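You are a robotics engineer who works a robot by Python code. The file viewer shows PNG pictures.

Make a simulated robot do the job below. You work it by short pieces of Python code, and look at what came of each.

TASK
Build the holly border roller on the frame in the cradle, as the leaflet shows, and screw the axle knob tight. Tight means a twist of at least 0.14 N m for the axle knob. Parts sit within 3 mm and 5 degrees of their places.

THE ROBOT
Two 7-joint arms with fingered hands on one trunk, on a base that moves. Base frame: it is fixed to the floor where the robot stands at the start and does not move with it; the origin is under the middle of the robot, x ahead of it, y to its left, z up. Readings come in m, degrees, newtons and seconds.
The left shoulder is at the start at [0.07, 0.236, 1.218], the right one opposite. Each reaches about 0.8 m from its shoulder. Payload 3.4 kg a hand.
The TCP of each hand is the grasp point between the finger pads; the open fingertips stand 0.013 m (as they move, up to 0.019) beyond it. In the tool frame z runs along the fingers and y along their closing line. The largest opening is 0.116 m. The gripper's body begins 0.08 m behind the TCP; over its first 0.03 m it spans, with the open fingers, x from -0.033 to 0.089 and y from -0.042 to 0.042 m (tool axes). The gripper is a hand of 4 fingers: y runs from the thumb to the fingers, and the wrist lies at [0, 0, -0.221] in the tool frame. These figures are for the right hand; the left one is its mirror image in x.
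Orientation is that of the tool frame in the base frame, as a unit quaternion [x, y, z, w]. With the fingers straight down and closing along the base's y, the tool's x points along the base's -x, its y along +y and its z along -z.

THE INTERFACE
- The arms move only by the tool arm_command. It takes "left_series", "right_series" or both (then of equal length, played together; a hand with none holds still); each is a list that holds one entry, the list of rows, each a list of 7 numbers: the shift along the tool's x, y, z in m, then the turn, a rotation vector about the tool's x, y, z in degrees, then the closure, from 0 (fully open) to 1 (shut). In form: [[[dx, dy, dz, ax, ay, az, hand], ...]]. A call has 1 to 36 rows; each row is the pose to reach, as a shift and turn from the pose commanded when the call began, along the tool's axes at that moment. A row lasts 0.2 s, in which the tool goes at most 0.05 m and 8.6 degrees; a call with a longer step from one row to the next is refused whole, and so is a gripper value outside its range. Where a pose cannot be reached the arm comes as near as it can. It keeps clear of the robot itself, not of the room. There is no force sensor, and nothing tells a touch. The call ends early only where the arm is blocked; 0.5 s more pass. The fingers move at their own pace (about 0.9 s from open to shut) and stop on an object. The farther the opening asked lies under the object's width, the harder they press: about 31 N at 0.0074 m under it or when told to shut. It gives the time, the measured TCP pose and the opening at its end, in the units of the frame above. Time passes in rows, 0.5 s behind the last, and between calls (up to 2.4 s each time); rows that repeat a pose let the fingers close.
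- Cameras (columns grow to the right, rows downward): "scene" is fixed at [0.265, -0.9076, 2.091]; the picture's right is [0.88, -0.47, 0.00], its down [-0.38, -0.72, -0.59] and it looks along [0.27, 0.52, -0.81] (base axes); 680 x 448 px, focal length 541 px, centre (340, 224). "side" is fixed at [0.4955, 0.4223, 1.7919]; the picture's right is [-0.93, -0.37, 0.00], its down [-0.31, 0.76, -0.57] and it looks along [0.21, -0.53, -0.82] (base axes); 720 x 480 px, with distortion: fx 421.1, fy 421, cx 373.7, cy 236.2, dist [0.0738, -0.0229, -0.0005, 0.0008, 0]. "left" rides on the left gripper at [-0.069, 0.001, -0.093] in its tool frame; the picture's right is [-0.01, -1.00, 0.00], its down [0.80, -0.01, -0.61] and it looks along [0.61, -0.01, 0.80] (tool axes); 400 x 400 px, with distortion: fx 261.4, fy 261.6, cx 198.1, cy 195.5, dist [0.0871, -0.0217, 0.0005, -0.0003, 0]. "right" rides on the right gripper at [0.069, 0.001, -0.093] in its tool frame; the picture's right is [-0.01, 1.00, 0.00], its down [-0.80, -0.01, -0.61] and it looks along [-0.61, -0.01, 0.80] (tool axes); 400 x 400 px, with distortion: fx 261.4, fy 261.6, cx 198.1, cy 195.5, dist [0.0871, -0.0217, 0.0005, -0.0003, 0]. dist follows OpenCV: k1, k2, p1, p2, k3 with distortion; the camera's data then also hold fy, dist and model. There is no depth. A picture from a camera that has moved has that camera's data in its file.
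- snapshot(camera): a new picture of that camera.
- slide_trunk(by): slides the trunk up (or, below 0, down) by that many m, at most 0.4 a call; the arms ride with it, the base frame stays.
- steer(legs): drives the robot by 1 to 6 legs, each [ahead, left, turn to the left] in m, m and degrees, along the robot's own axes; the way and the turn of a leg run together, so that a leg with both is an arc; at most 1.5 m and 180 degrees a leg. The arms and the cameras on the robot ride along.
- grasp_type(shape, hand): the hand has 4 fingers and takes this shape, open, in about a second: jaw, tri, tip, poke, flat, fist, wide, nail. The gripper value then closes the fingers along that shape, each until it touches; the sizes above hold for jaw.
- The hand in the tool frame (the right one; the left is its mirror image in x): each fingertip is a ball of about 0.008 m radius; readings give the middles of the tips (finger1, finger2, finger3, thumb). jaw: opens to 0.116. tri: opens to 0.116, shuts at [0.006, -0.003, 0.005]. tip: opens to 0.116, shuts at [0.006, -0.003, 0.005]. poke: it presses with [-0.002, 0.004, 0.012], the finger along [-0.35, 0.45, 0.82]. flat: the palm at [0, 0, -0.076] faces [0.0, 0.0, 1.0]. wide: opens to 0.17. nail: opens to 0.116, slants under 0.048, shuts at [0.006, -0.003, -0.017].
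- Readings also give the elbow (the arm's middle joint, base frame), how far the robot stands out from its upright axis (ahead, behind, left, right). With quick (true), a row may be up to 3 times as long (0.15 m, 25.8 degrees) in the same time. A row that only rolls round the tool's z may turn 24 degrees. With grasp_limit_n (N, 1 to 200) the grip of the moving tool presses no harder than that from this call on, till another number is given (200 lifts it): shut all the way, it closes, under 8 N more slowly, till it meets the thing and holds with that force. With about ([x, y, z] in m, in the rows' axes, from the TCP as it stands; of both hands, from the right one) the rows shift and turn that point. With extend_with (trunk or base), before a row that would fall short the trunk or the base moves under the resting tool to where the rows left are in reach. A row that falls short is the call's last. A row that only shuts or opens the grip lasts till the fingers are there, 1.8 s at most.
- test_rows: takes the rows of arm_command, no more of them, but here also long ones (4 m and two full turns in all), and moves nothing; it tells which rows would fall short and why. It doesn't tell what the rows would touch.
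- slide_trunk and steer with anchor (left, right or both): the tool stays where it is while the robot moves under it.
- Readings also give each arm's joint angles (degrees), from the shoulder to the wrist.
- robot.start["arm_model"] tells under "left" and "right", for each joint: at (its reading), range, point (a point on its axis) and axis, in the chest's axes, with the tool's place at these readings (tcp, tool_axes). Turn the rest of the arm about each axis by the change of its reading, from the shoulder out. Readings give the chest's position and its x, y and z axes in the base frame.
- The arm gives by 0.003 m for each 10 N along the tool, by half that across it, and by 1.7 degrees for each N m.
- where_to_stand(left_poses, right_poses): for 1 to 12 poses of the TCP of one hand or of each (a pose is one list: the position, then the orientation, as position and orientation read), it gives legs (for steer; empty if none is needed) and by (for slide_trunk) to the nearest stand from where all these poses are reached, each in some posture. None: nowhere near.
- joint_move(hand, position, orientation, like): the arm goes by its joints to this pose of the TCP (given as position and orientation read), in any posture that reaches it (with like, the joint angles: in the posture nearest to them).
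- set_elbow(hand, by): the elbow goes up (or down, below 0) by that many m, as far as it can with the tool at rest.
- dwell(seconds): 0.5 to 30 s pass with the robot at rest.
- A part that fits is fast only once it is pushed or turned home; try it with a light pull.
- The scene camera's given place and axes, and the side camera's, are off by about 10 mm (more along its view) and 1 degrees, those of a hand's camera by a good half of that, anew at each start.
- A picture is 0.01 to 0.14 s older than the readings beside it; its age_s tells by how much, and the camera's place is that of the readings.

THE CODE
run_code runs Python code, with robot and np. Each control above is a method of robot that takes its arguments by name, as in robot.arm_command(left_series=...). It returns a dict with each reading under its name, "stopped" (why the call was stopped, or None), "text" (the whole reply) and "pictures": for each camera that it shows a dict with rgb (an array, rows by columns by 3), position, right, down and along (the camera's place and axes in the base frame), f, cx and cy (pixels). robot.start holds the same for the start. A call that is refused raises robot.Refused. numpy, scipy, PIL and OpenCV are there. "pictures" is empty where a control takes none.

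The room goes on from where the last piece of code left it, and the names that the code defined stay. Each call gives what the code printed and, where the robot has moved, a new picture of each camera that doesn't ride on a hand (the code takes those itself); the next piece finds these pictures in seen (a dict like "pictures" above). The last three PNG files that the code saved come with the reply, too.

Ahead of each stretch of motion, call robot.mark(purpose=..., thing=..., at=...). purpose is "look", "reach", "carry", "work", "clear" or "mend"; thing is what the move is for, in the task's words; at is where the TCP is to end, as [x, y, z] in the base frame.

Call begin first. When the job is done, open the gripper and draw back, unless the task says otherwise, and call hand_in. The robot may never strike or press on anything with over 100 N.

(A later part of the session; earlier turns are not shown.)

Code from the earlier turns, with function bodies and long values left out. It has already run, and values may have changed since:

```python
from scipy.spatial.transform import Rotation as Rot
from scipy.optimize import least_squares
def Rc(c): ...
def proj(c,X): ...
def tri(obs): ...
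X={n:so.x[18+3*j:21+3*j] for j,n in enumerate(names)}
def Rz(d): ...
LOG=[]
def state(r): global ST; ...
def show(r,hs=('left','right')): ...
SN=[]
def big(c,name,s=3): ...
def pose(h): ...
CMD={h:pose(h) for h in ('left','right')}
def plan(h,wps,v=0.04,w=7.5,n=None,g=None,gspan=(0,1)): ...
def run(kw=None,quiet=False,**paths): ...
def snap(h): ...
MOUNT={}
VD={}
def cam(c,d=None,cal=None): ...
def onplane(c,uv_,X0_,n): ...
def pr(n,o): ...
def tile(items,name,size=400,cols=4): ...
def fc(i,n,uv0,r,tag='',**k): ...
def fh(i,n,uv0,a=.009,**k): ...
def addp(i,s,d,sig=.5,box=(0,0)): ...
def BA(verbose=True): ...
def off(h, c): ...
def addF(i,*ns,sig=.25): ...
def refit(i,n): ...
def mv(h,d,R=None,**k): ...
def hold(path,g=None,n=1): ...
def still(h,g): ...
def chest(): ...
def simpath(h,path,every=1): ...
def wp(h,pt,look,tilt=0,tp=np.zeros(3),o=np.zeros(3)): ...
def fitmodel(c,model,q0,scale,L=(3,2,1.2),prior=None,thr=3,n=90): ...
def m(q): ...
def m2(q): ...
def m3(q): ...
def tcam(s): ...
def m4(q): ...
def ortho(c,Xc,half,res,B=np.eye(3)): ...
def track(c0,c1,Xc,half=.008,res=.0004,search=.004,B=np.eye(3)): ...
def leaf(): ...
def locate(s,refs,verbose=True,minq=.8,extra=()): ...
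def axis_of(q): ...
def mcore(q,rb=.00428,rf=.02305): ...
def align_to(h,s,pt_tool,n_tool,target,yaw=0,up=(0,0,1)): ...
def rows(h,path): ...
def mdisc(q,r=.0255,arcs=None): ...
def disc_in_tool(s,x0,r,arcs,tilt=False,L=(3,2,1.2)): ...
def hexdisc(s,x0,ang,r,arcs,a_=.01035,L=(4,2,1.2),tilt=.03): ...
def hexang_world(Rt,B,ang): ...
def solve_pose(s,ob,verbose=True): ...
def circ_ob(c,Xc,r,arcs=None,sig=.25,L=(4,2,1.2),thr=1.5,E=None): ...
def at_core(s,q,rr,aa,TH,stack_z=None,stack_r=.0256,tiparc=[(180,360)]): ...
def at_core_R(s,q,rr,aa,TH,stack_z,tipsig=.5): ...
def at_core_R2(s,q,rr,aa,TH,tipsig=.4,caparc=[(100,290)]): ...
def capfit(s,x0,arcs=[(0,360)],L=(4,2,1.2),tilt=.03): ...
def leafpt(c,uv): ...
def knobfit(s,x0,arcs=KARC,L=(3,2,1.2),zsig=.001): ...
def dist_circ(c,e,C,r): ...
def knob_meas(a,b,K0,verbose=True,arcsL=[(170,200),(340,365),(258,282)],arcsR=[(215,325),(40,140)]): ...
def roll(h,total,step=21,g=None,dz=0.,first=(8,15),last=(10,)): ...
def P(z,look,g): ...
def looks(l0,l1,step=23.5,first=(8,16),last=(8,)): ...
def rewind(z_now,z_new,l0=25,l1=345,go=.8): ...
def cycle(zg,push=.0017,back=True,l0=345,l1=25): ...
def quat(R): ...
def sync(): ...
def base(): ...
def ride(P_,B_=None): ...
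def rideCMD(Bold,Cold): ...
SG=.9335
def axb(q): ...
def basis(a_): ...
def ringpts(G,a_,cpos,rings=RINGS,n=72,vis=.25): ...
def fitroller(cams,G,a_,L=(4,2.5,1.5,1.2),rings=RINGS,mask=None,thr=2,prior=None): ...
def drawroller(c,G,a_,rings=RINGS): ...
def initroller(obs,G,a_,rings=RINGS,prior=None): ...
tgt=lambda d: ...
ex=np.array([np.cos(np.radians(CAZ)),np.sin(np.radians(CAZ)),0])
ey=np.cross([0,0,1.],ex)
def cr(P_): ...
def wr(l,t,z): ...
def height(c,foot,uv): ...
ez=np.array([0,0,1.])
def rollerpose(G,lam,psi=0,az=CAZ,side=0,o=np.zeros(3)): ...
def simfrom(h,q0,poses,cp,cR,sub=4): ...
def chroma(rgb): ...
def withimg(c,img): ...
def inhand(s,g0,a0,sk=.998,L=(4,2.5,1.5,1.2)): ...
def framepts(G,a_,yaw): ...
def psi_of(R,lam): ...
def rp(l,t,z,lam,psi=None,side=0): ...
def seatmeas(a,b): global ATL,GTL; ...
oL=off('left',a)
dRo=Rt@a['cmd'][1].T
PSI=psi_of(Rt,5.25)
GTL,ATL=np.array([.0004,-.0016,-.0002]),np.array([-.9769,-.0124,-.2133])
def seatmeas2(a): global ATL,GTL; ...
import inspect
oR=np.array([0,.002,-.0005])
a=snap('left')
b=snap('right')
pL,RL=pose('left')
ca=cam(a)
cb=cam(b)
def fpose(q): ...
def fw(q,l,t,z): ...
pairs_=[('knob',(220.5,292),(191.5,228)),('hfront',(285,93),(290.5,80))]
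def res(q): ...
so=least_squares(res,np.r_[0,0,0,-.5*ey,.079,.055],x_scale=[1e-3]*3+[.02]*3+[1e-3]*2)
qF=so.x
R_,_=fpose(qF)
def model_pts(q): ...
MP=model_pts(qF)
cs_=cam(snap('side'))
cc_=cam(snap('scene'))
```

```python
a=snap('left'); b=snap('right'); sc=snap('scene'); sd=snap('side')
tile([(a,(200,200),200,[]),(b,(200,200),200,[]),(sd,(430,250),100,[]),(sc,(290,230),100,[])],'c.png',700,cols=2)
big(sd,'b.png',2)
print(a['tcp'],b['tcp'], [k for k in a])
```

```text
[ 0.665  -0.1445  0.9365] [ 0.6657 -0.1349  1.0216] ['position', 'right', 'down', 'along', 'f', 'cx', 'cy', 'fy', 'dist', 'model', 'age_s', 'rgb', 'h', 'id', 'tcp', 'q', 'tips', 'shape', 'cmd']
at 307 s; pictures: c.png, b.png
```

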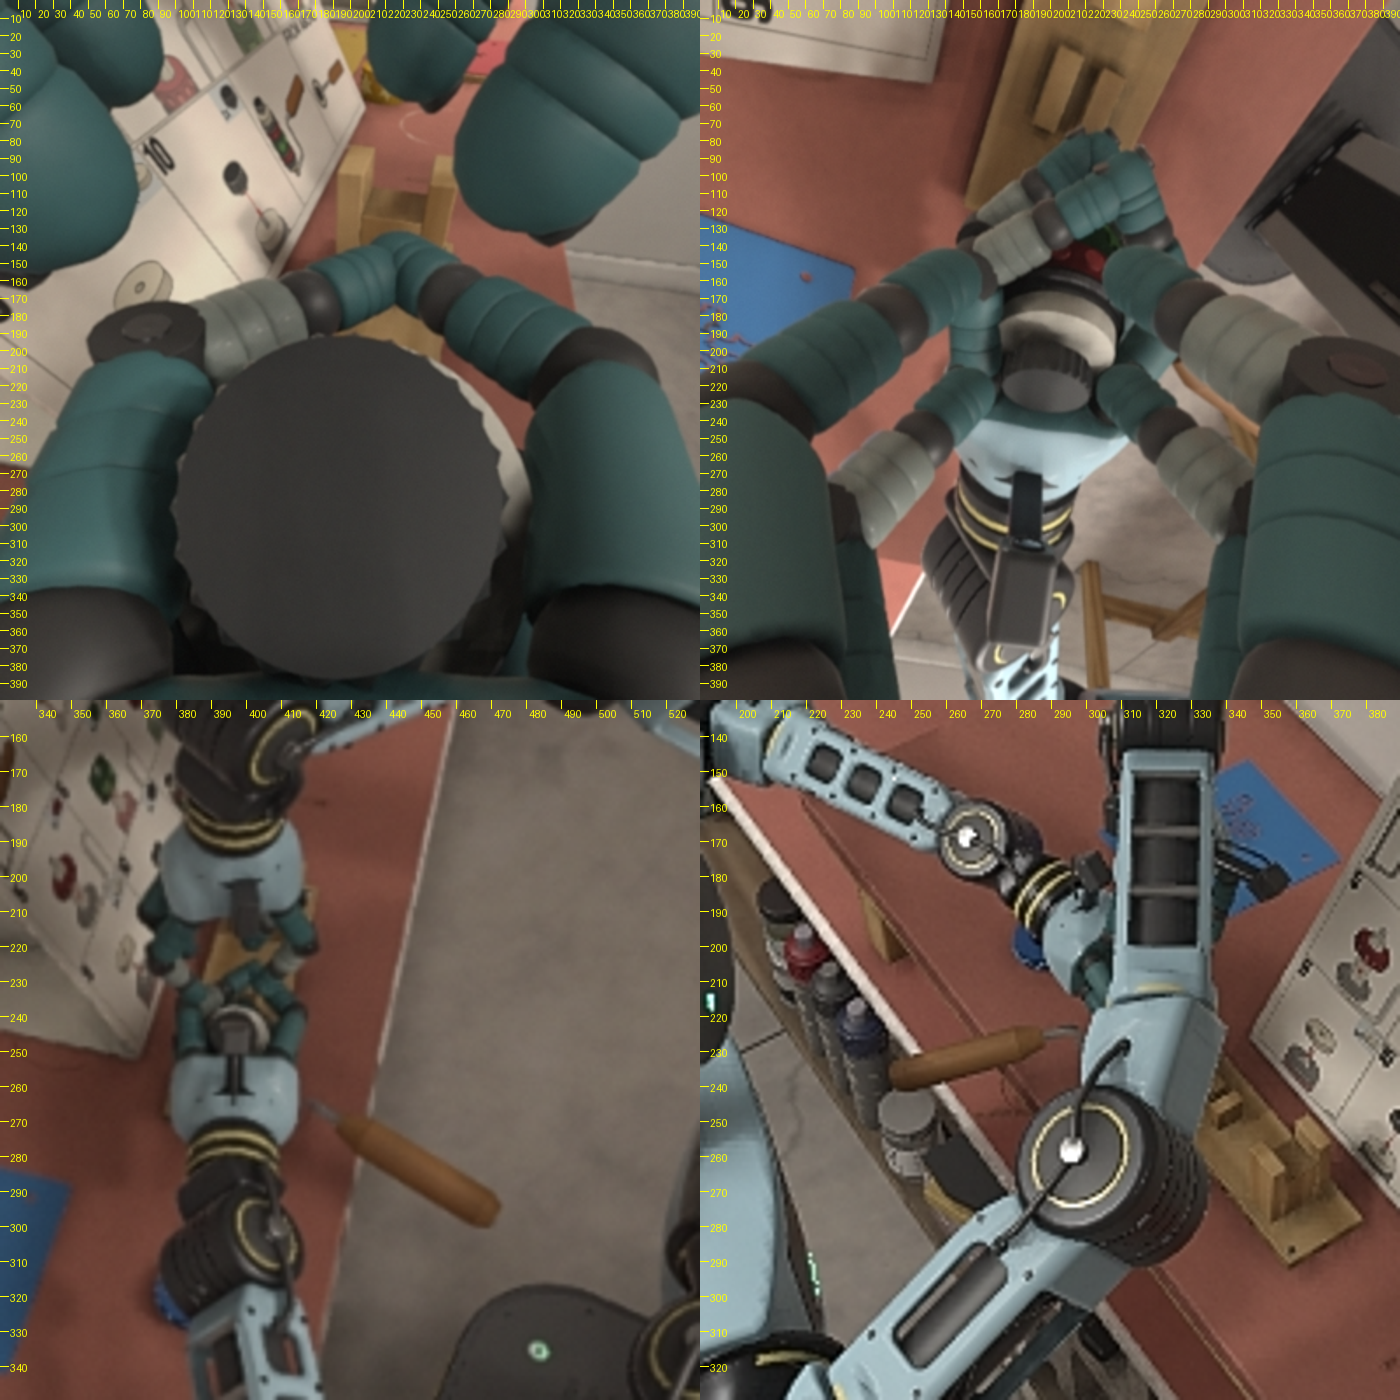

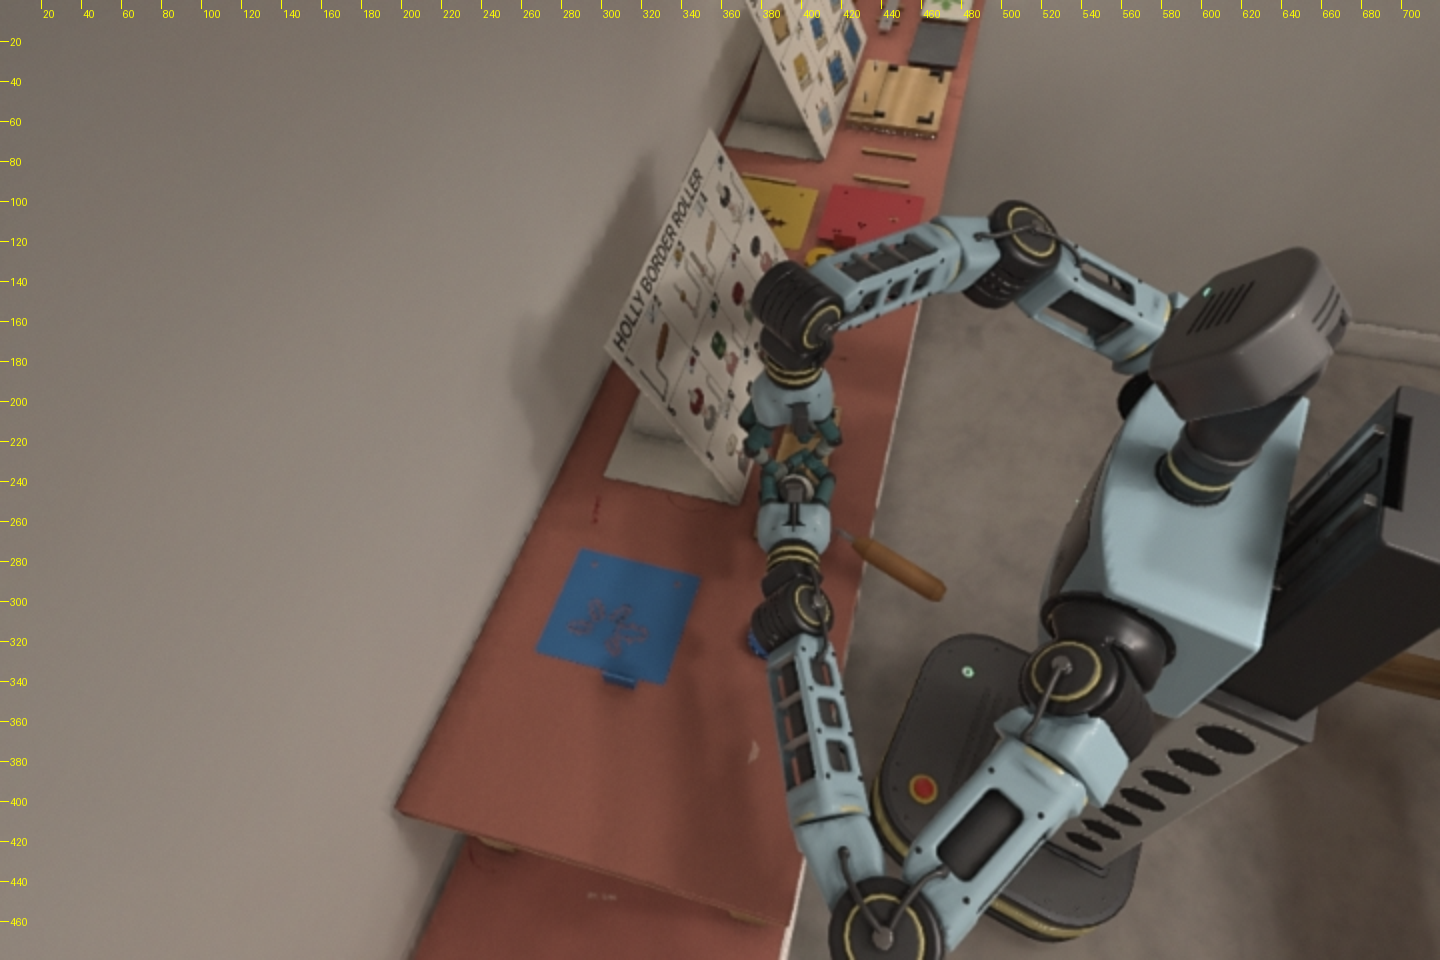

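```python
a0=snap('left'); sd0=snap('side')
r=state(robot.dwell(seconds=1.0)); show(r)
print(r['left_fingertips'])
a=snap('left'); b=snap('right'); sc=snap('scene'); sd=snap('side')
print('left camera moved',(a['position']-a0['position'])*1e3)
pm,Rm=pose('left'); print('left err',(pm-CMD['left'][0])*1e3,np.degrees(Rot.from_matrix(Rm@CMD['left'][1].T).as_rotvec()))
tile([(a,(200,200),200,[]),(b,(200,200),200,[]),(sd0,(430,280),60,[]),(sd,(430,280),60,[]),(sc,(280,210),60,[])],'c.png',600,cols=3)
```

```text
t 309.8 stopped None base [0.2139, -0.1754, -6.6] chest [0.2152, -0.1746, 1.0353]
left [0.6649, -0.1576, 0.9476] [0.44, 0.618, -0.388, 0.524] 0.005 [53.3, 75.7, -62.2, 131.9, -49.2, 14.1, -142.5] elbow [0.4204, 0.2993, 0.9897]
right [0.6663, -0.1356, 1.0213] [0.866, -0.499, 0.001, -0.002] 0.0298 [117.6, -7.9, -87.0, 56.1, -66.6, 103.6, 31.0] elbow [0.4994, -0.381, 1.1592]
[[-0.0192, -0.0058, -0.0034], [0.0184, -0.0019, -0.0006], [0.0192, -0.0062, 0.0044], [-0.0189, -0.0112, 0.0028]]
left camera moved [-0.5 -0.2  0. ]
left err [-3.8668 -8.9411 12.9134] [-4.2883 -0.5744 -0.0352]
at 310 s; pictures: scene, side, c.png
```

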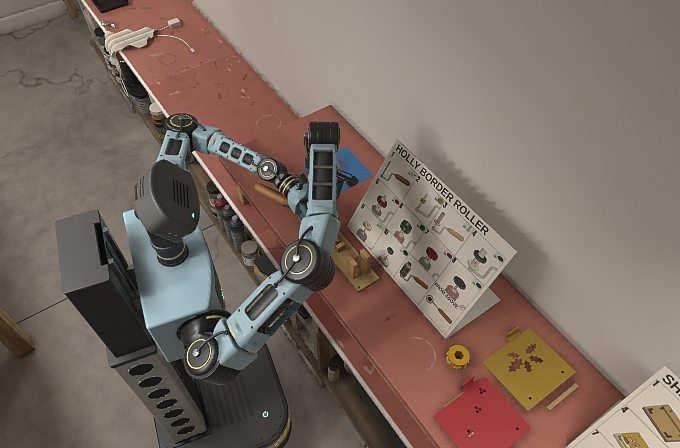

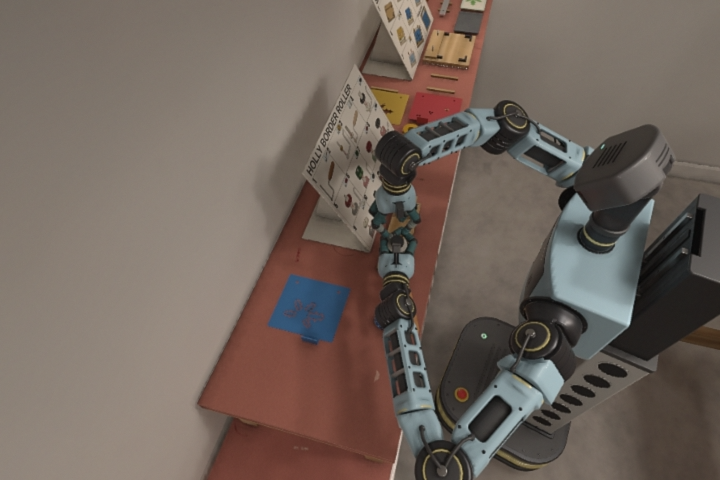

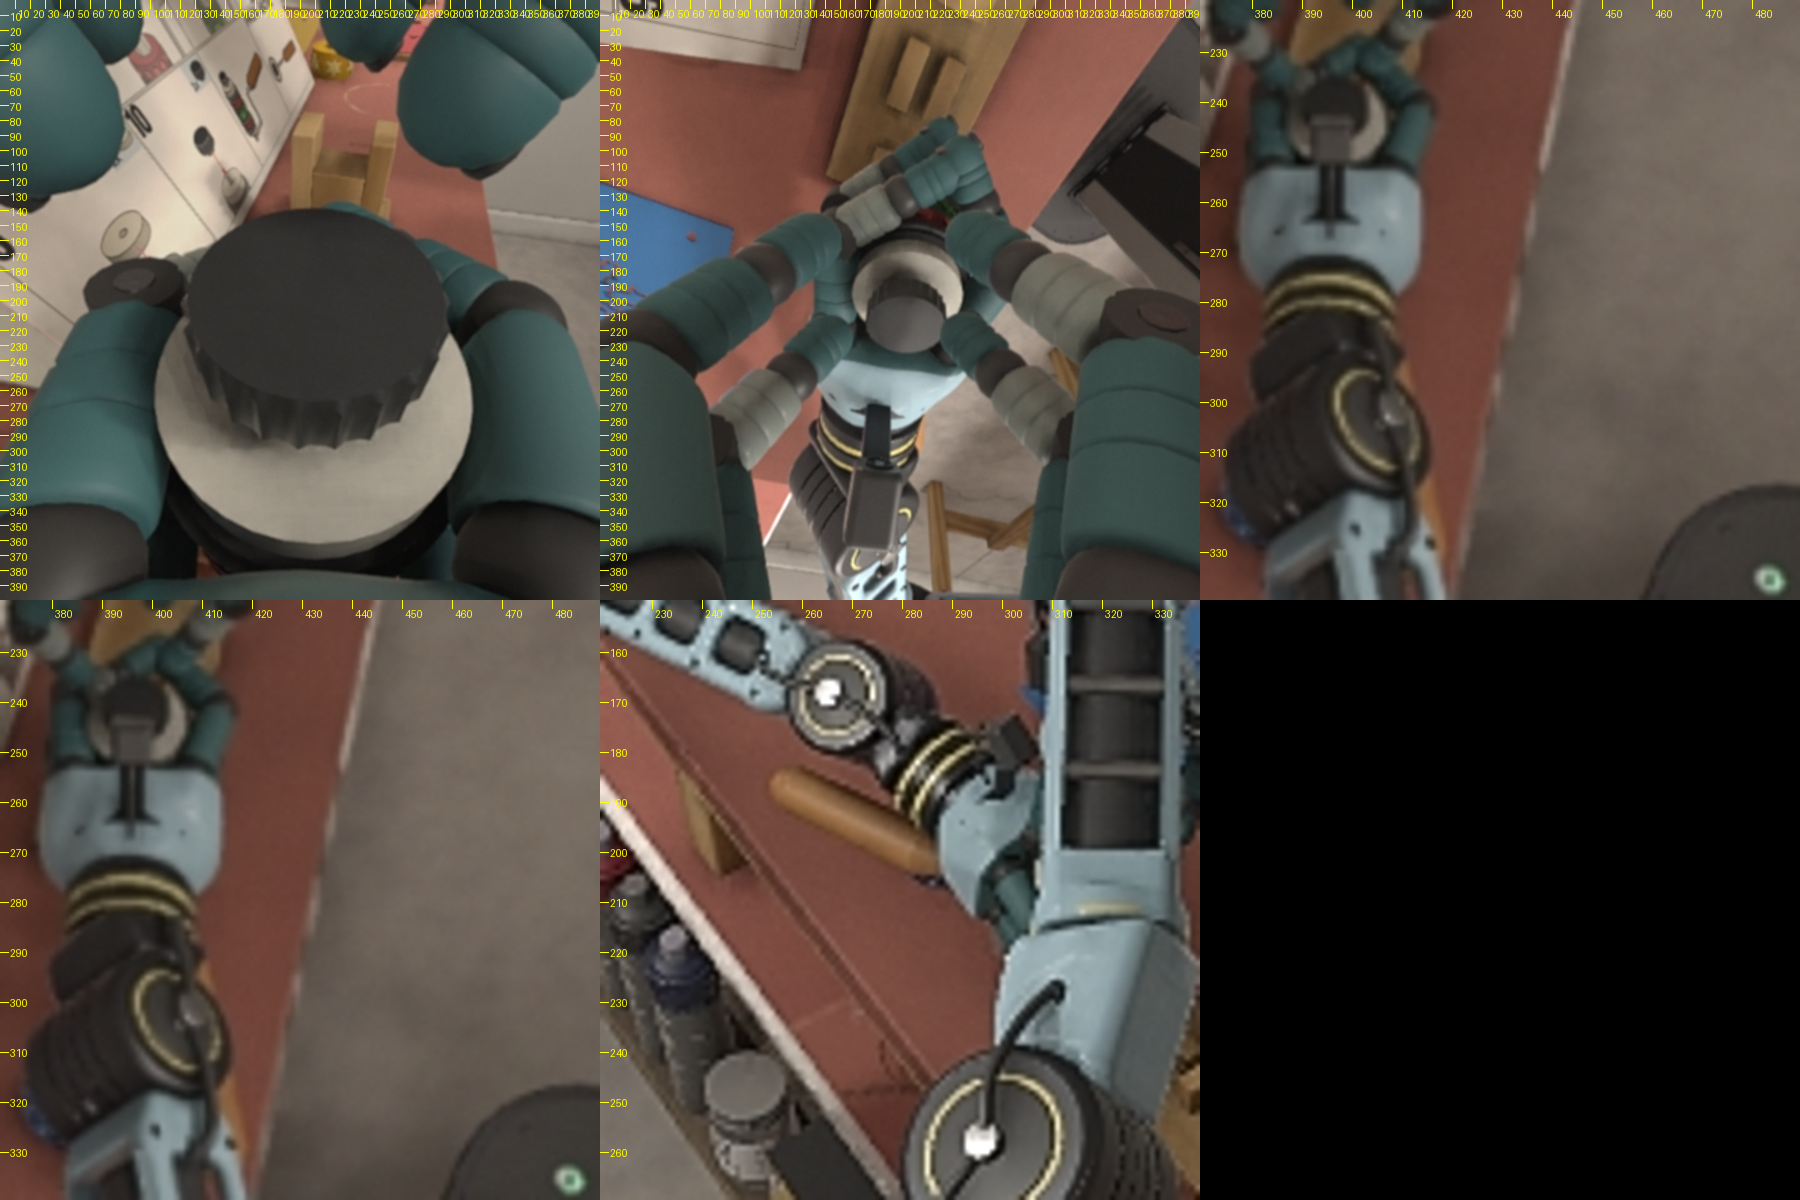

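```python
for s in SN[-18:]:
    if s['h']=='left':
        Rt=Rc(s)@MOUNT['left'][1].T; p=s['position']-Rt@MOUNT['left'][0]
        print(s['id'],p.round(4),np.degrees(Rot.from_matrix(Rt@CMD['left'][1].T).as_rotvec()).round(2))
a=snap('left'); b=snap('right'); sc=snap('scene'); sd=snap('side')
Rt=Rc(a)@MOUNT['left'][1].T; print('now',(a['position']-Rt@MOUNT['left'][0]).round(4))
print(ST['text'])
big(a,'a.png',3); big(b,'b.png',3)
tile([(sd,(400,300),70,[]),(sc,(290,200),70,[])],'c.png',900)
```

```text
188 [ 0.6655 -0.1415  0.9332] [0.13 0.25 0.11]
190 [ 0.6655 -0.1415  0.9332] [0.13 0.25 0.11]
191 [ 0.6641 -0.1438  0.9375] [-0.5  -0.03  0.04]
195 [ 0.6635 -0.1629  0.9498] [-4.75 -0.79  0.04]
199 [ 0.664  -0.1582  0.9468] [-4.11 -0.35  0.03]
201 [ 0.6636 -0.1584  0.9469] [-4.17 -0.42  0.07]
now [ 0.6636 -0.1584  0.9469]
t: 309.8
left_position: [0.6649, -0.1576, 0.9476]
left_orientation: [0.44, 0.618, -0.388, 0.524]
left_grip_width: 0.005
left_shape: jaw
left_fingertips: [[-0.0192, -0.0058, -0.0034], [0.0184, -0.0019, -0.0006], [0.0192, -0.0062, 0.0044], [-0.0189, -0.0112, 0.0028]]
left_joint angles: [53.3, 75.7, -62.2, 131.9, -49.2, 14.1, -142.5]
left_elbow: [0.4204, 0.2993, 0.9897]
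right_position: [0.6663, -0.1356, 1.0213]
right_orientation: [0.866, -0.499, 0.001, -0.002]
right_grip_width: 0.0298
right_shape: jaw
right_fingertips: [[0.0195, 0.022, 0.0037], [-0.0191, 0.0229, 0.0054], [-0.019, -0.0219, 0.0051], [0.0191, -0.0217, 0.0043]]
right_joint angles: [117.6, -7.9, -87.0, 56.1, -66.6, 103.6, 31.0]
right_elbow: [0.4994, -0.381, 1.1592]
trunk travel left (down, up): [-0.541, 0.399]
robot x, y, heading: [0.2139, -0.1754, -6.6]
stands out: [0.51, 0.263, 0.565, 0.294]
chest position: [0.2152, -0.1746, 1.0353]
chest axes: [[0.9937, -0.1125, -0.002], [0.1125, 0.9937, -0.0018], [0.0022, 0.0015, 1.0]]
at 310 s; pictures: a.png, b.png, c.png
```

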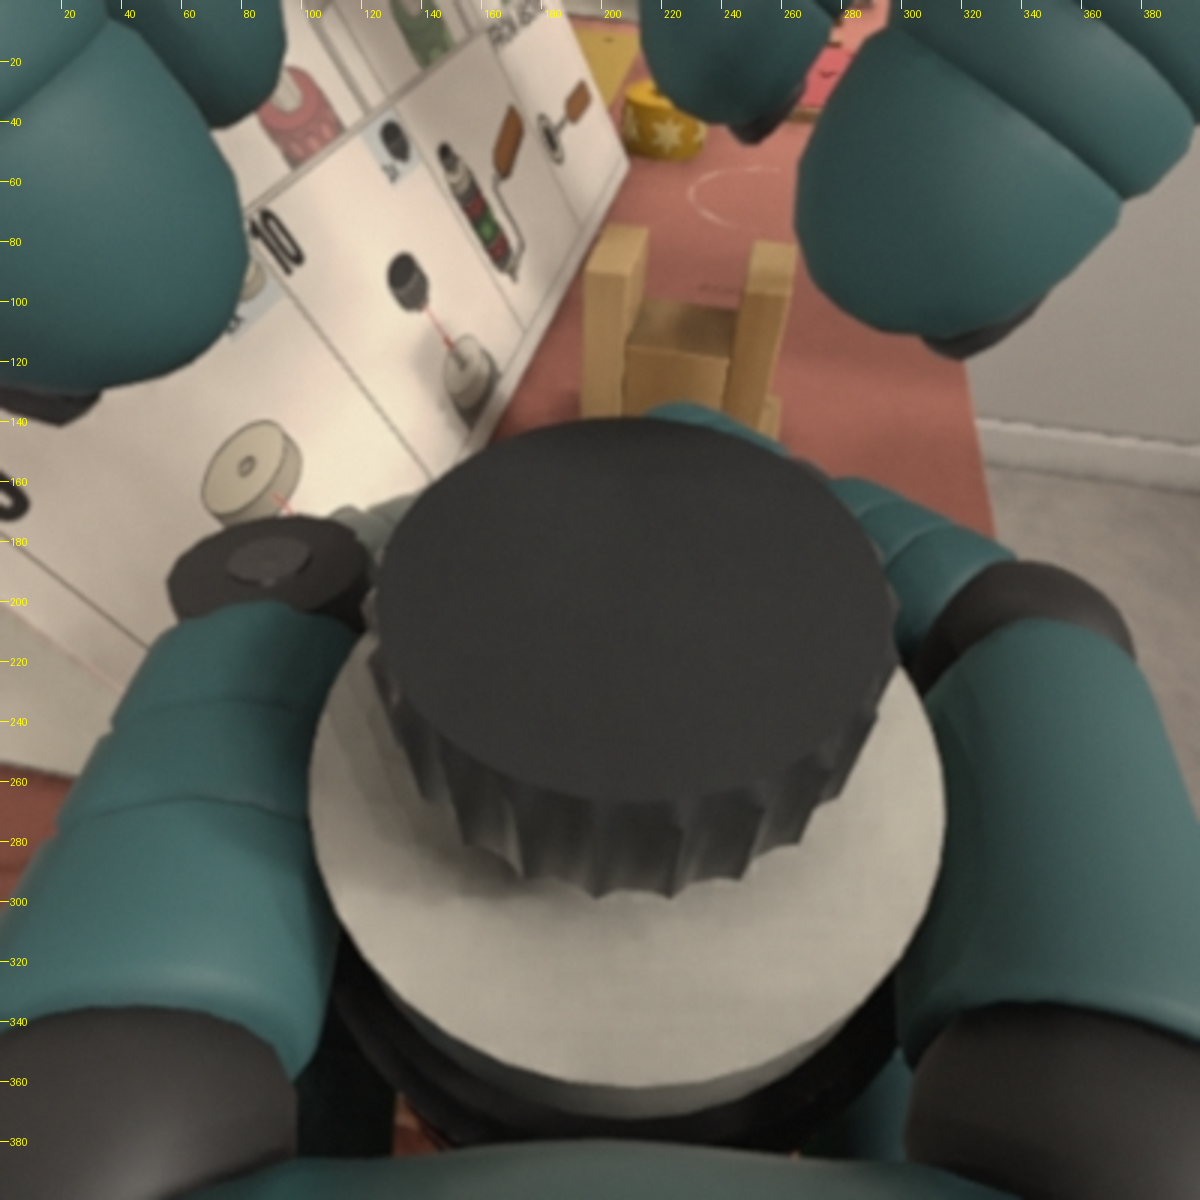

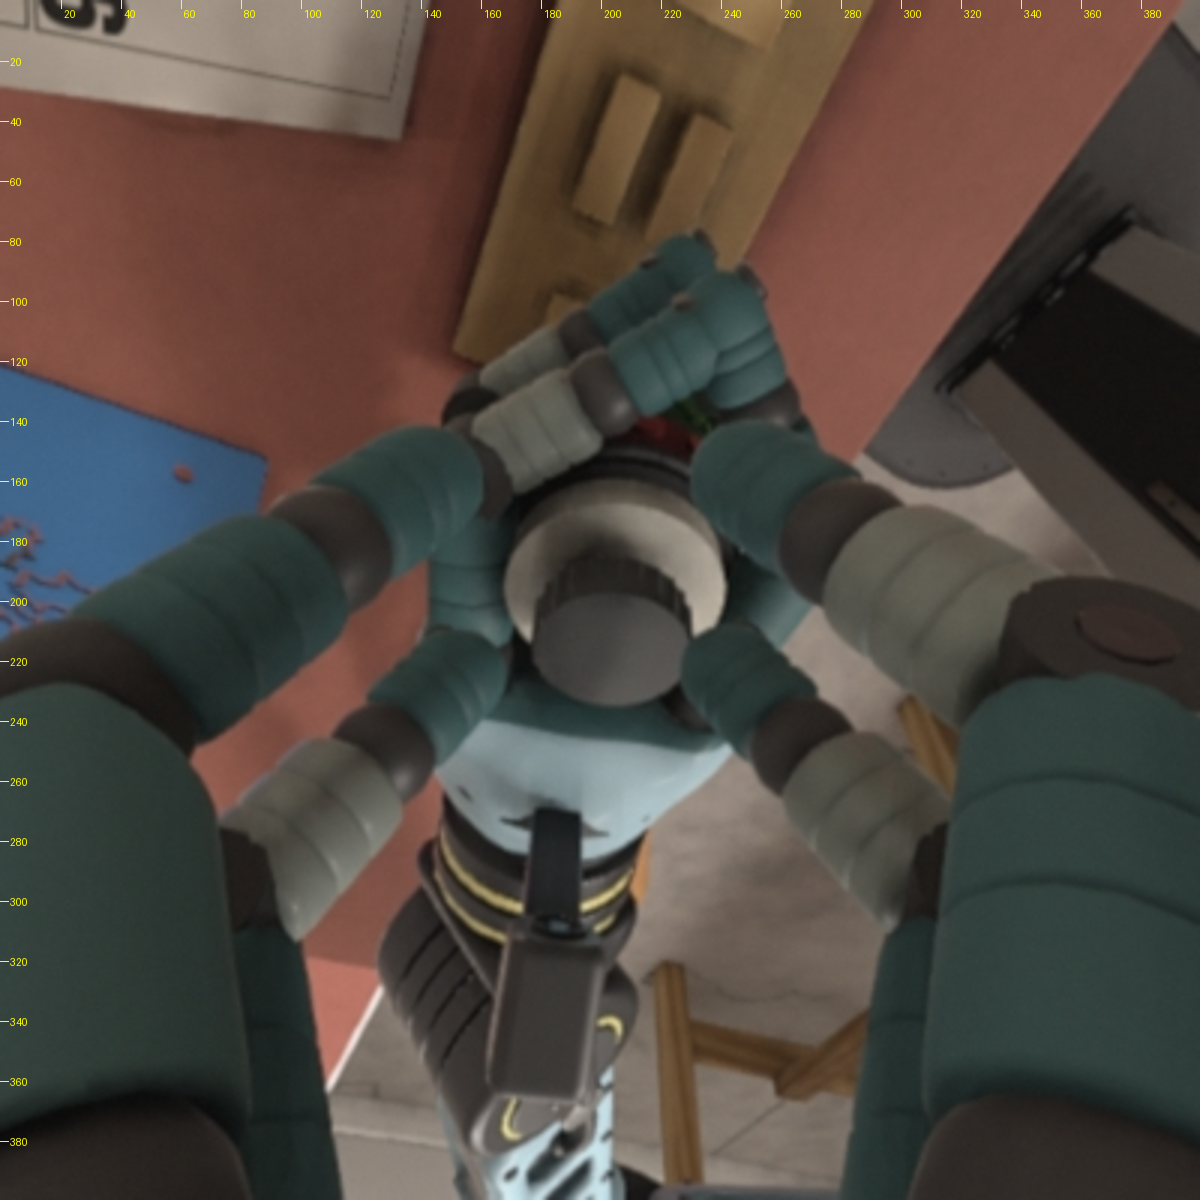

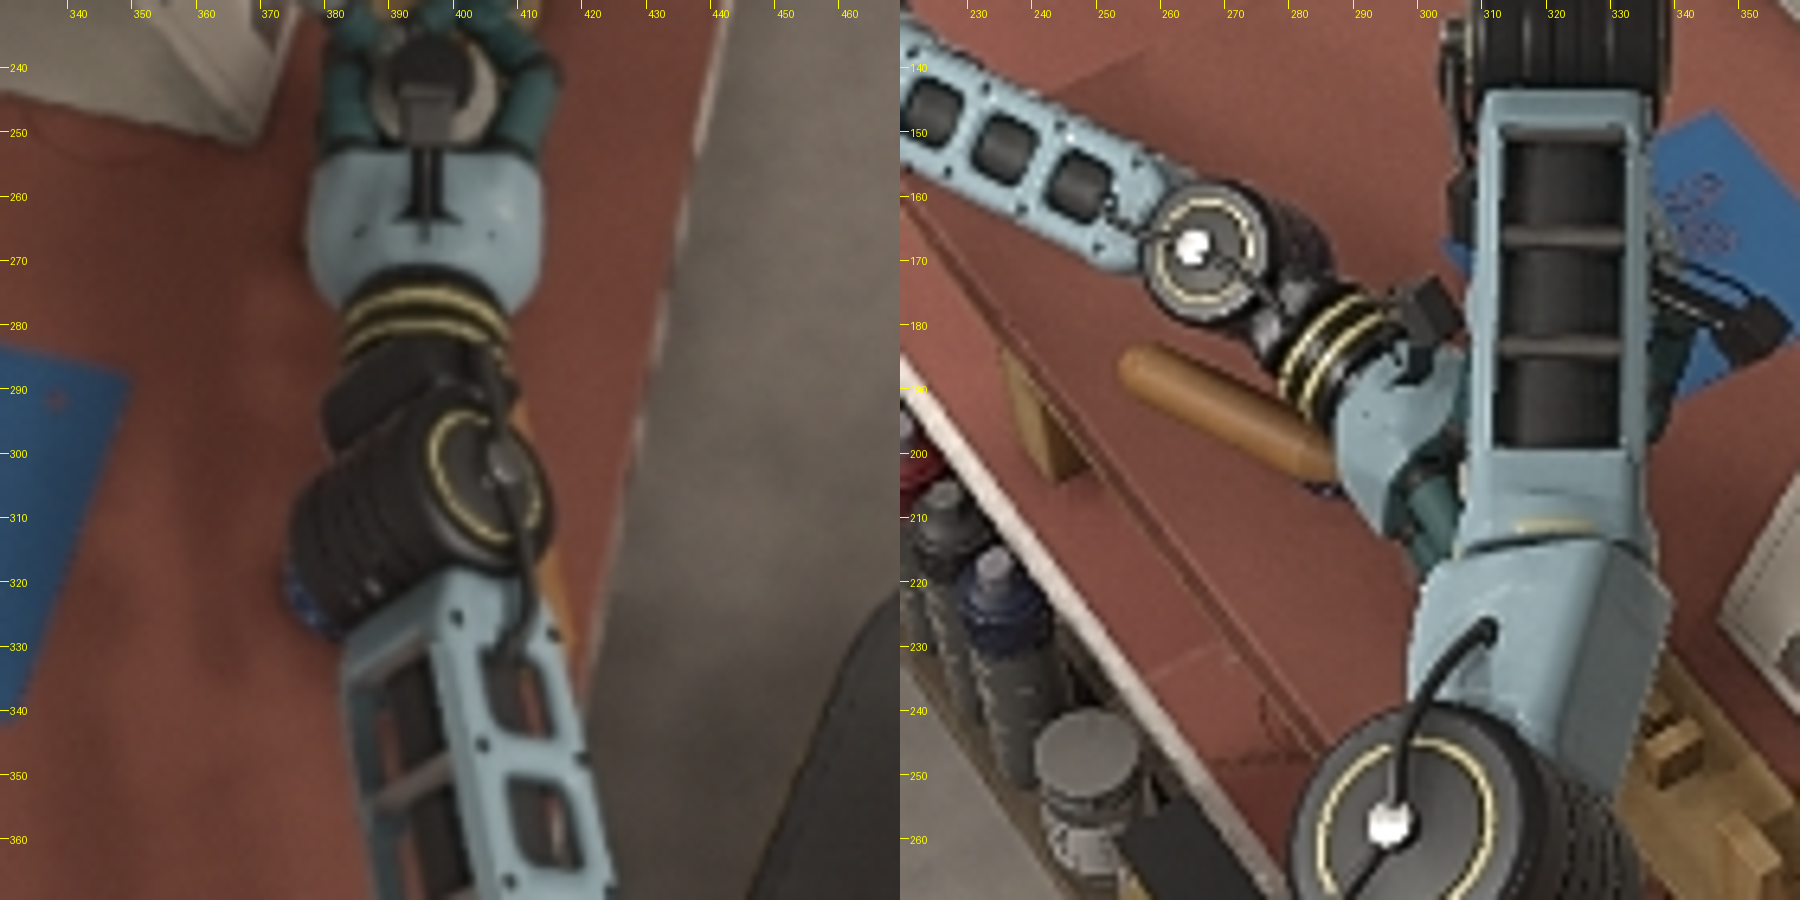

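```python
VD[a['id']]=np.zeros(6); VD[b['id']]=np.zeros(6); ca=cam(a); cb=cam(b); cs_=cam(sd); cc_=cam(sc)
K=tri([(ca,np.array([(210,197.)])),(cb,np.array([(203.5,215.)]))]); Cc=tri([(ca,np.array([(209,255.)])),(cb,np.array([(204.5,197.)]))])
print('knob',cr(K),'cap',cr(Cc))
ax0=(K-Cc)/np.linalg.norm(K-Cc); B0_=basis(ax0)
def mdl(t):
    Bm=Rot.from_rotvec(B0_[:,0]*t[3]+B0_[:,1]*t[4]).as_matrix()@B0_
    return t[:3],Bm
def mL(t):
    k,Bm=mdl(t); return [(k,.0151,Bm,[(20,160),(200,340)]),(k-Bm[:,2]*t[5],.0232,Bm,[(165,375)])]
def mR(t):
    k,Bm=mdl(t); return [(k,.0151,Bm,[(0,359)]),(k-Bm[:,2]*t[5],.0232,Bm,[(-20,200)])]
t1,s1_,e1_,rm=fitmodel(ca,mL,np.r_[K,0,0,.0172],[1e-3]*3+[.02]*2+[1e-3],L=(14,8,4,2,1.2),thr=1.2,n=120,prior=lambda t:.3*(t[5]-.0172)/.001)
k,Bm=mdl(t1); print('left fit',cr(k),np.c_[ex,ey,ez].T@Bm[:,2],t1[5],rm,len(e1_)); kL,aL=k,Bm[:,2]
t2,s2_,e2_,rm=fitmodel(cb,mR,t1,[1e-3]*3+[.02]*2+[1e-3],L=(4,2,1.2),thr=1.2,n=120,prior=lambda t:.3*(t[5]-t1[5])/.0003)
k,Bm=mdl(t2); print('right fit',cr(k),np.c_[ex,ey,ez].T@Bm[:,2],t2[5],rm,len(e2_))
pL,RL=pose('left'); print('in tool knob',RL.T@(kL-pL),'axis',RL.T@aL,'drum centre',RL.T@(kL-aL*(.9985-SG)-pL))
F0=kL-aL*(.9985-.874); print('foot',cr(F0))
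def frame_pts(kk,aa,yaw):
    F=framepts(kk-aa*(.9985-SG),aa,yaw)
    o=[F(l,0,.874) for l in np.linspace(0,.055,12)]+[F(.055,0,z) for z in np.linspace(.874,.933,12)]+[F(l,0,.933) for l in np.linspace(.055,.205,30)]
    for l,r_ in ((.082,.008),(.1,.013),(.2,.013)): o+=[F(l,r_*np.cos(t),.933+r_*np.sin(t)) for t in np.linspace(0,6.28,24)]
    return np.array(o),F
for yaw in (-140,-150,-160,-170):
    o,F=frame_pts(kL,aL,yaw); print(yaw,'end',cr(F(.2,0,.933)),proj(cc_,F(.2,0,.933)).round(1),proj(cs_,F(.2,0,.933)).round(1),'corner',cr(F(.055,0,.874)))
tile([(ca,(200,200),200,e1_),(cb,(200,200),100,e2_)],'c.png',800)
```

```text
knob [[-29.7 -13.5 996.9]] cap [[-30.6 -14.8 978.2]]
left fit [[-30.  -13.4 999.2]] [-0.0427  0.0236  0.9988] 0.017433306697791435 0.14789900533784273 146
right fit [[-30.  -13.6 998.4]] [-0.0451  0.0255  0.9987] 0.017248164577585386 0.10131893088230351 178
in tool knob [-0.0436 -0.0026 -0.0567] axis [-0.9823  0.0135 -0.1867] drum centre [ 0.0203 -0.0035 -0.0445]
foot [[-24.6 -16.4 874.9]]
-140 end [[-180.2 -143.6  930.3]] [[246.7 200.4]] [[438.5 324.9]] corner [[-66.7 -51.8 873.9]]
-150 end [[-200.2 -115.1  928.8]] [[252.2 191.7]] [[423.9 330.4]] corner [[-72.2 -43.9 873.5]]
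-160 end [[-214.9  -83.5  927.4]] [[259.4 184. ]] [[408.2 333.3]] corner [[-76.3 -35.2 873.1]]
-170 end [[-223.9  -49.9  926.2]] [[268.1 177.3]] [[392.2 333.5]] corner [[-78.8 -26.  872.8]]
at 310 s; pictures: c.png
```

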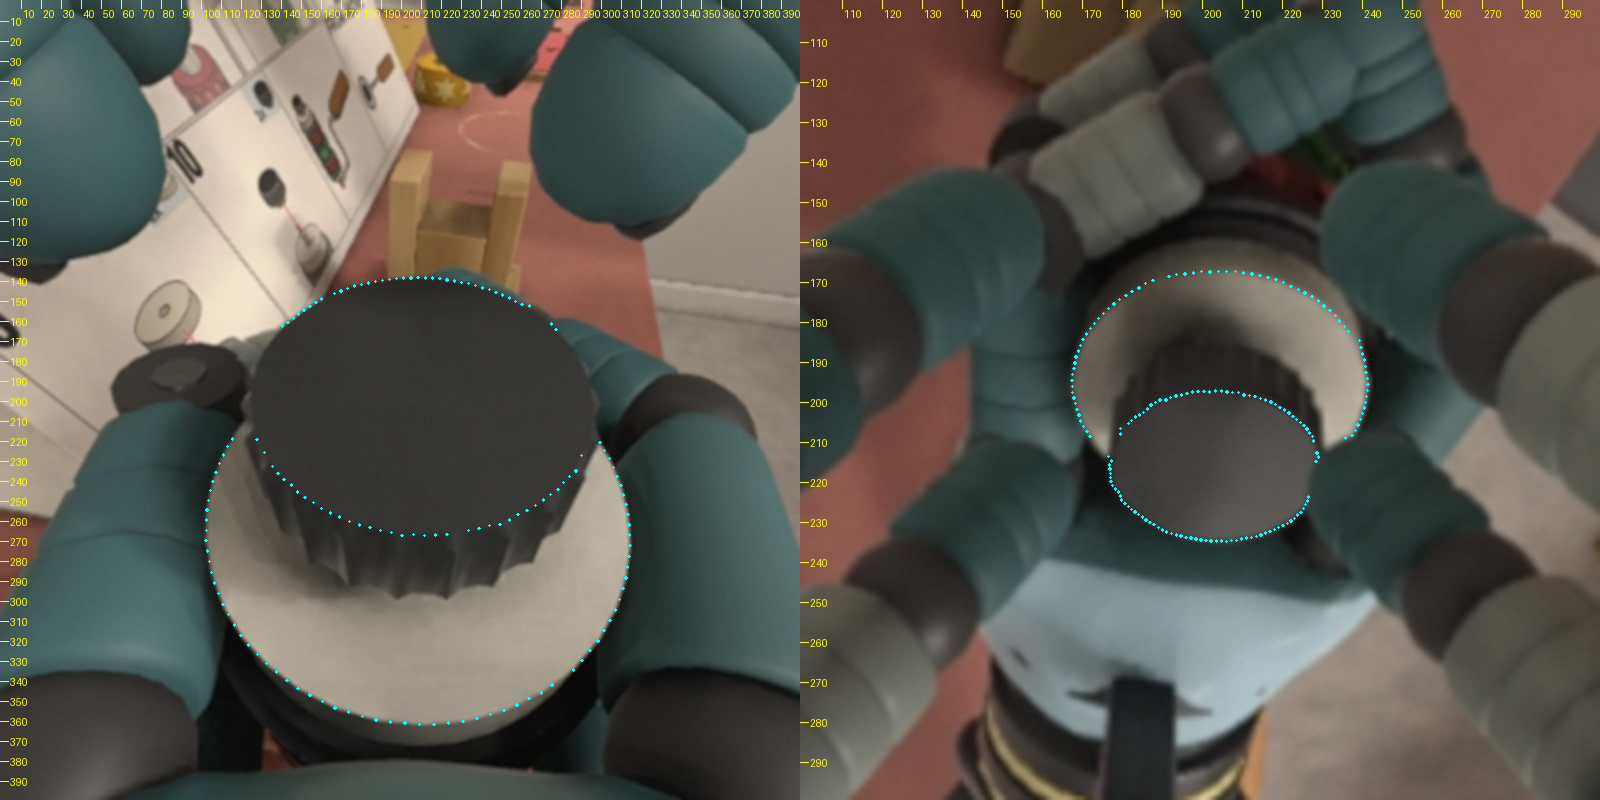

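```python
for s in SN:
    if s['h']=='left' and s['id']>150 and 'cmd' in s:
        print(s['id'],s['cmd'][0].round(3),((s['tcp']-s['cmd'][0])*1e3).round(1),np.degrees(Rot.from_matrix(Rot.from_quat(s['q']).as_matrix()@s['cmd'][1].T).as_rotvec()).round(2),s['tips'][0],s['tips'][1])
print(oL,np.degrees(Rot.from_matrix(dRo).as_rotvec()))
for l in LOG[-14:]: print(l['t'],l['left_position'],l['left_grip_width'],l['left_joint angles'],l['chest position'])
```

```text
152 [ 0.254 -0.26   0.415] [-3.8  2.9  2. ] [ 0.11  0.07 -0.19] [-0.0197  0.0448  0.0048] [0.019  0.0459 0.0056]
154 [ 0.236 -0.256  0.319] [-2.3  3.6  1.8] [ 0.04 -0.16  0.12] [-0.0197  0.039   0.0051] [0.0179 0.0393 0.0044]
156 [ 0.224 -0.25   0.272] [-2.2  3.7  2.5] [ 0.04 -0.16  0.12] [-0.0197  0.039   0.0051] [0.0179 0.0393 0.0044]
158 [ 0.224 -0.249  0.271] [-3.4  3.   1.6] [ 0.04 -0.16  0.12] [-0.0197  0.0299  0.0052] [0.0197 0.0314 0.0049]
160 [ 0.224 -0.249  0.311] [-3.   2.8  1.4] [-0.   -0.26  0.01] [-0.0197  0.0299  0.0052] [0.0197 0.0314 0.0049]
162 [ 0.311 -0.15   0.521] [-0.8  5.8 -0.9] [0.04 0.33 0.01] [-0.0197  0.0299  0.0052] [0.0197 0.0314 0.0049]
164 [ 0.311 -0.15   0.921] [-1.4  2.6 -1.4] [0.04 0.33 0.01] [-0.0197  0.0299  0.0052] [0.0192 0.0306 0.0038]
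166 [ 0.482 -0.091  1.254] [-1.1  5.7 -0.7] [ 0.07  0.38 -0.07] [-0.0193  0.0289  0.004 ] [0.0192 0.0306 0.0038]
168 [ 0.661 -0.113  1.254] [-3.6  6.6 -1.8] [0.07 0.38 0.13] [-0.0193  0.0289  0.004 ] [0.0192 0.0306 0.0038]
170 [ 0.661 -0.113  1.074] [-3.5  7.9 -0.6] [0.09 0.24 0.19] [-0.0193  0.0289  0.004 ] [0.0192 0.0306 0.0038]
172 [ 0.668 -0.144  0.997] [-3.4  7.4 -0.6] [0.24 0.21 0.09] [-0.0193  0.0289  0.004 ] [0.0192 0.0306 0.0038]
174 [ 0.667 -0.147  0.957] [-1.7  8.1 -0.5] [0.24 0.38 0.22] [-0.0193  0.0289  0.004 ] [0.0192 0.0306 0.0038]
176 [ 0.667 -0.147  0.938] [-3.3  7.5  3.4] [0.21 0.17 0.24] [-0.0188  0.0252  0.0039] [0.0193 0.0269 0.0046]
180 [ 0.668 -0.148  0.943] [-3.6  7.7 -1.3] [0.21 0.48 0.1 ] [-0.0188  0.0252  0.0039] [0.0193 0.0269 0.0046]
182 [ 0.669 -0.149  0.939] [-3.4  8.3 -0.7] [0.28 0.43 0.15] [-0.0188  0.0252  0.0039] [0.0193 0.0269 0.0046]
184 [ 0.669 -0.149  0.935] [-3.2  8.7  0.9] [0.07 0.29 0.03] [-0.0188  0.0252  0.0039] [0.0193 0.0269 0.0046]
188 [ 0.669 -0.149  0.935] [-3.2  8.7  0.9] [0.07 0.29 0.03] [-0.0188  0.0252  0.0039] [0.0193 0.0269 0.0046]
190 [ 0.669 -0.149  0.935] [-3.2  8.7  0.9] [0.07 0.29 0.03] [-0.0188  0.0252  0.0039] [0.0193 0.0269 0.0046]
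191 [ 0.669 -0.149  0.935] [-3.8  4.2  1.8] [-0.46 -0.05  0.23] [-0.0189  0.0042  0.0027] [0.0193 0.0196 0.0058]
195 [ 0.669 -0.149  0.935] [-3.8  4.2  1.8] [-0.46 -0.05  0.23] [-0.0189  0.0042  0.0027] [0.0193 0.0196 0.0058]
199 [ 0.669 -0.149  0.935] [-3.8  4.2  1.8] [-0.46 -0.05  0.23] [-0.0189  0.0042  0.0027] [0.0193 0.0196 0.0058]
201 [ 0.669 -0.149  0.935] [-3.9 -8.9 12.9] [-4.29 -0.57 -0.04] [-0.0192 -0.0058 -0.0034] [ 0.0184 -0.0019 -0.0006]
205 [ 0.669 -0.149  0.935] [-3.9 -8.9 12.9] [-4.29 -0.57 -0.04] [-0.0192 -0.0058 -0.0034] [ 0.0184 -0.0019 -0.0006]
[-0.0023  0.0085 -0.0013] [0.2657 0.4748 0.0804]
261.4 [0.2214, -0.2467, 0.3121] 0.0459 [57.5, -6.3, -116.9, 83.8, -107.0, 70.3, -14.3] [0.0387, -0.1566, 0.815]
265.0 [0.3105, -0.1438, 0.5198] 0.0457 [82.9, 24.1, -98.8, 119.5, -87.0, 87.5, -17.8] [0.0391, -0.1561, 0.815]
270.6 [0.3099, -0.147, 0.9193] 0.0457 [82.6, 23.8, -98.9, 119.4, -87.3, 87.5, -17.7] [0.0407, -0.158, 1.214]
275.8 [0.4813, -0.0855, 1.2533] 0.0448 [95.1, 65.2, -56.7, 121.5, -70.6, 73.1, -94.5] [0.041, -0.1563, 1.214]
283.4 [0.6573, -0.1061, 1.2522] 0.0447 [95.0, 65.2, -56.8, 121.4, -70.6, 73.1, -94.5] [0.2176, -0.1756, 1.2137]
286.7 [0.6574, -0.1048, 1.0734] 0.0448 [93.9, 65.2, -55.8, 121.7, -71.0, 73.2, -94.5] [0.2165, -0.1757, 1.0355]
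289.3 [0.665, -0.1367, 0.9962] 0.0447 [71.5, 75.5, -58.9, 130.9, -70.7, 39.4, -107.8] [0.2165, -0.1756, 1.0355]
291.2 [0.6654, -0.1393, 0.9565] 0.0447 [60.7, 78.8, -61.3, 132.8, -65.4, 25.2, -121.0] [0.2165, -0.1756, 1.0355]
293.1 [0.6635, -0.139, 0.9418] 0.0412 [50.9, 79.4, -58.5, 132.0, -50.8, 18.7, -140.3] [0.2157, -0.1764, 1.0353]
294.6 [0.6644, -0.1407, 0.9421] 0.0408 [51.9, 79.1, -59.0, 132.0, -52.5, 19.1, -138.0] [0.2173, -0.1759, 1.0365]
295.8 [0.6654, -0.1408, 0.9387] 0.0408 [51.7, 78.6, -59.3, 131.8, -53.1, 18.8, -138.0] [0.2169, -0.1758, 1.0358]
296.7 [0.6656, -0.14, 0.9356] 0.0408 [50.4, 78.5, -59.0, 131.6, -52.1, 18.4, -140.0] [0.2167, -0.1758, 1.0359]
300.6 [0.665, -0.1445, 0.9365] 0.0148 [54.6, 78.4, -63.1, 131.7, -50.5, 17.3, -141.3] [0.215, -0.1757, 1.0338]
309.8 [0.6649, -0.1576, 0.9476] 0.005 [53.3, 75.7, -62.2, 131.9, -49.2, 14.1, -142.5] [0.2152, -0.1746, 1.0353]
at 310 s; pictures: none, as the robot has not moved
```

```python
pL,RL=pose('left')
GTL=RL.T@(kL-aL*(.9985-SG)-pL); ATL=RL.T@aL
oL=np.array([-.0033,.0078,-.0008])
def LP(l,t,z,lean,dr,psi):
    R=rollerpose([0,0,0],0,psi)[1]; d=ex*np.cos(np.radians(dr))+ey*np.sin(np.radians(dr))
    R=Rot.from_rotvec(np.cross(ez,d)*np.radians(lean)).as_matrix()@R
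    return (wr(l,t,z)-R@GTL-oL,dRo.T@R)
print('psi now',psi_of(RL,0),cr(pL+RL@GTL))
cp,cR=chest()
unload=(pL-oL,dRo.T@RL)
for psi in (12,25):
  seq=[unload,LP(-.027,-.015,.96,2,0,12),LP(-.02,-.02,1.04,5,-90,12),LP(-.02,-.02,1.05,25,-90,psi),LP(-.01,-.01,1.05,25,-45,psi),LP(0,0,1.05,22,0,psi),LP(0,0,.99,12,0,psi),LP(0,0,.934,0,0,psi)]
  for q_,e_,pts in simfrom('left',np.array(ST['left_joint angles']),seq,cp,cR): print(psi,q_.round(0),round(e_,4),'elbow',pts[3].round(3),'wrist',pts[5].round(3))
print(proj(cs_,X['blue']),proj(cc_,X['blue']))
```

```text
psi now 11.955149173066067 [[-27.2 -15.  934.3]]
12 [  54.   73.  -63.  130.  -51.   14. -142.] 0.0 elbow [0.429 0.295 0.984] wrist [0.6   0.043 0.98 ]
12 [  63.   73.  -65.  131.  -68.   19. -120.] 0.0 elbow [0.435 0.294 0.998] wrist [0.599 0.039 1.018]
12 [  72.   71.  -60.  132.  -74.   24. -107.] 0.0 elbow [0.446 0.29  1.014] wrist [0.591 0.033 1.089]
12 [  73.   73.  -61.  136.  -83.   16. -117.] 0.0 elbow [0.438 0.295 1.017] wrist [0.576 0.031 1.083]
12 [  81.   62.  -59.  129.  -91.   44. -101.] 0.0 elbow [0.484 0.265 1.025] wrist [0.586 0.    1.137]
12 [ 83.  53. -58. 119. -84.  57. -93.] 0.0 elbow [0.513 0.236 1.027] wrist [ 0.62  -0.016  1.161]
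12 [ 73.  62. -64. 125. -86.  36. -98.] 0.0 elbow [0.482 0.264 1.003] wrist [0.618 0.001 1.076]
12 [  60.   66.  -68.  126.  -73.   15. -121.] 0.0 elbow [0.459 0.276 0.977] wrist [0.617 0.015 0.986]
25 [  54.   73.  -63.  130.  -51.   14. -142.] 0.0 elbow [0.429 0.295 0.984] wrist [0.6   0.043 0.98 ]
25 [  63.   73.  -65.  131.  -68.   19. -120.] 0.0 elbow [0.435 0.294 0.998] wrist [0.599 0.039 1.018]
25 [  72.   71.  -60.  132.  -74.   24. -107.] 0.0 elbow [0.446 0.29  1.014] wrist [0.591 0.033 1.089]
25 [  61.   72.  -53.  143. -145.   21.  -58.] 0.0 elbow [0.438 0.293 0.999] wrist [0.544 0.016 1.068]
25 [  72.   60.  -52.  137. -118.   49.  -78.] 0.0 elbow [0.487 0.26  1.004] wrist [ 0.553 -0.013  1.123]
25 [  76.   50.  -50.  126. -106.   64.  -75.] 0.0 elbow [0.52  0.227 1.006] wrist [ 0.585 -0.031  1.156]
25 [  66.   60.  -57.  133. -117.   42.  -70.] 0.0 elbow [0.482 0.26  0.985] wrist [ 0.583 -0.014  1.073]
25 [  51.   65.  -60.  133. -139.   20.  -57.] 0.0 elbow [0.452 0.274 0.959] wrist [ 0.582 -0.     0.986]
[[385.3404 317.5678]] [[287.7797 197.0552]]
at 310 s; pictures: none, as the robot has not moved
```

```python
robot.mark(purpose='mend',thing='roller (lift it and let the handle swing back)',at=[float(v) for v in LP(-.02,-.02,1.05,25,-90,12)[0]+oL])
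pR=plan('right',[wp('right',wr(.06,0,1.035),116,-3,o=oR),wp('right',wr(.2,0,1.035),106,-12,o=oR),wp('right',wr(.345,0,.985),96.2,-20,o=oR)],g=.62,v=.036)
pl1=plan('left',[unload],n=4)
sv=CMD['left']; CMD['left']=unload
pl2=plan('left',[LP(-.027,-.015,.96,1,0,12),LP(-.022,-.02,1.03,5,-90,12),LP(-.02,-.02,1.05,25,-90,12)],v=.018,w=3.5)
CMD['left']=sv
pl=pl1+pl2; print(len(pR),len(pl))
print(robot.test_rows(left_series=[rows('left',pl)],right_series=[rows('right',pR+[pR[-1]]*(len(pl)-len(pR)))])['text'][:400])
r=run(left=pl,right=pR)
print(r['left_fingertips'])
a=snap('left'); b=snap('right')
tile([(a,(200,200),200,[]),(b,(200,200),200,[])],'c.png',700)
```

```text
11 17
every row is in reach
left fingertips at the last pose, as now bent (base frame): [[0.639, -0.177, 1.095], [0.657, -0.172, 1.062], [0.656, -0.179, 1.061], [0.637, -0.184, 1.093]]
right fingertips at the last pose, as now bent (base frame): [[0.683, -0.502, 0.974], [0.678, -0.466, 0.986], [0.723, -0.461, 0.986], [0.727, -0.497, 0.974]]
left rows 17 err mm [-5.9 -2.1 15.7] deg [-4.35 -0.51 -0.34]
right rows 17 err mm [ 0.9  1.9 -1.8] deg [-0.02 -0.05  0.13]
t 314.5 stopped None base [0.2139, -0.1754, -6.6] chest [0.2163, -0.1754, 1.0351]
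left [0.6517, -0.1764, 1.0826] [0.514, 0.486, -0.266, 0.655] 0.0 [82.3, 76.0, -71.5, 137.5, -79.8, 8.7, -117.9] elbow [0.4327, 0.2987, 1.0313]
right [0.7029, -0.4825, 0.9837] [0.734, -0.657, -0.129, -0.116] 0.0435 [106.5, 48.6, -86.2, 72.8, -64.2, 103.0, 18.1] elbow [0.4292, -0.6236, 1.096]
[[-0.0188, 0.0025, 0.0039], [0.0191, 0.0032, 0.0039], [0.019, -0.0047, 0.0054], [-0.019, -0.006, 0.0025]]
at 314 s; pictures: scene, side, c.png
```

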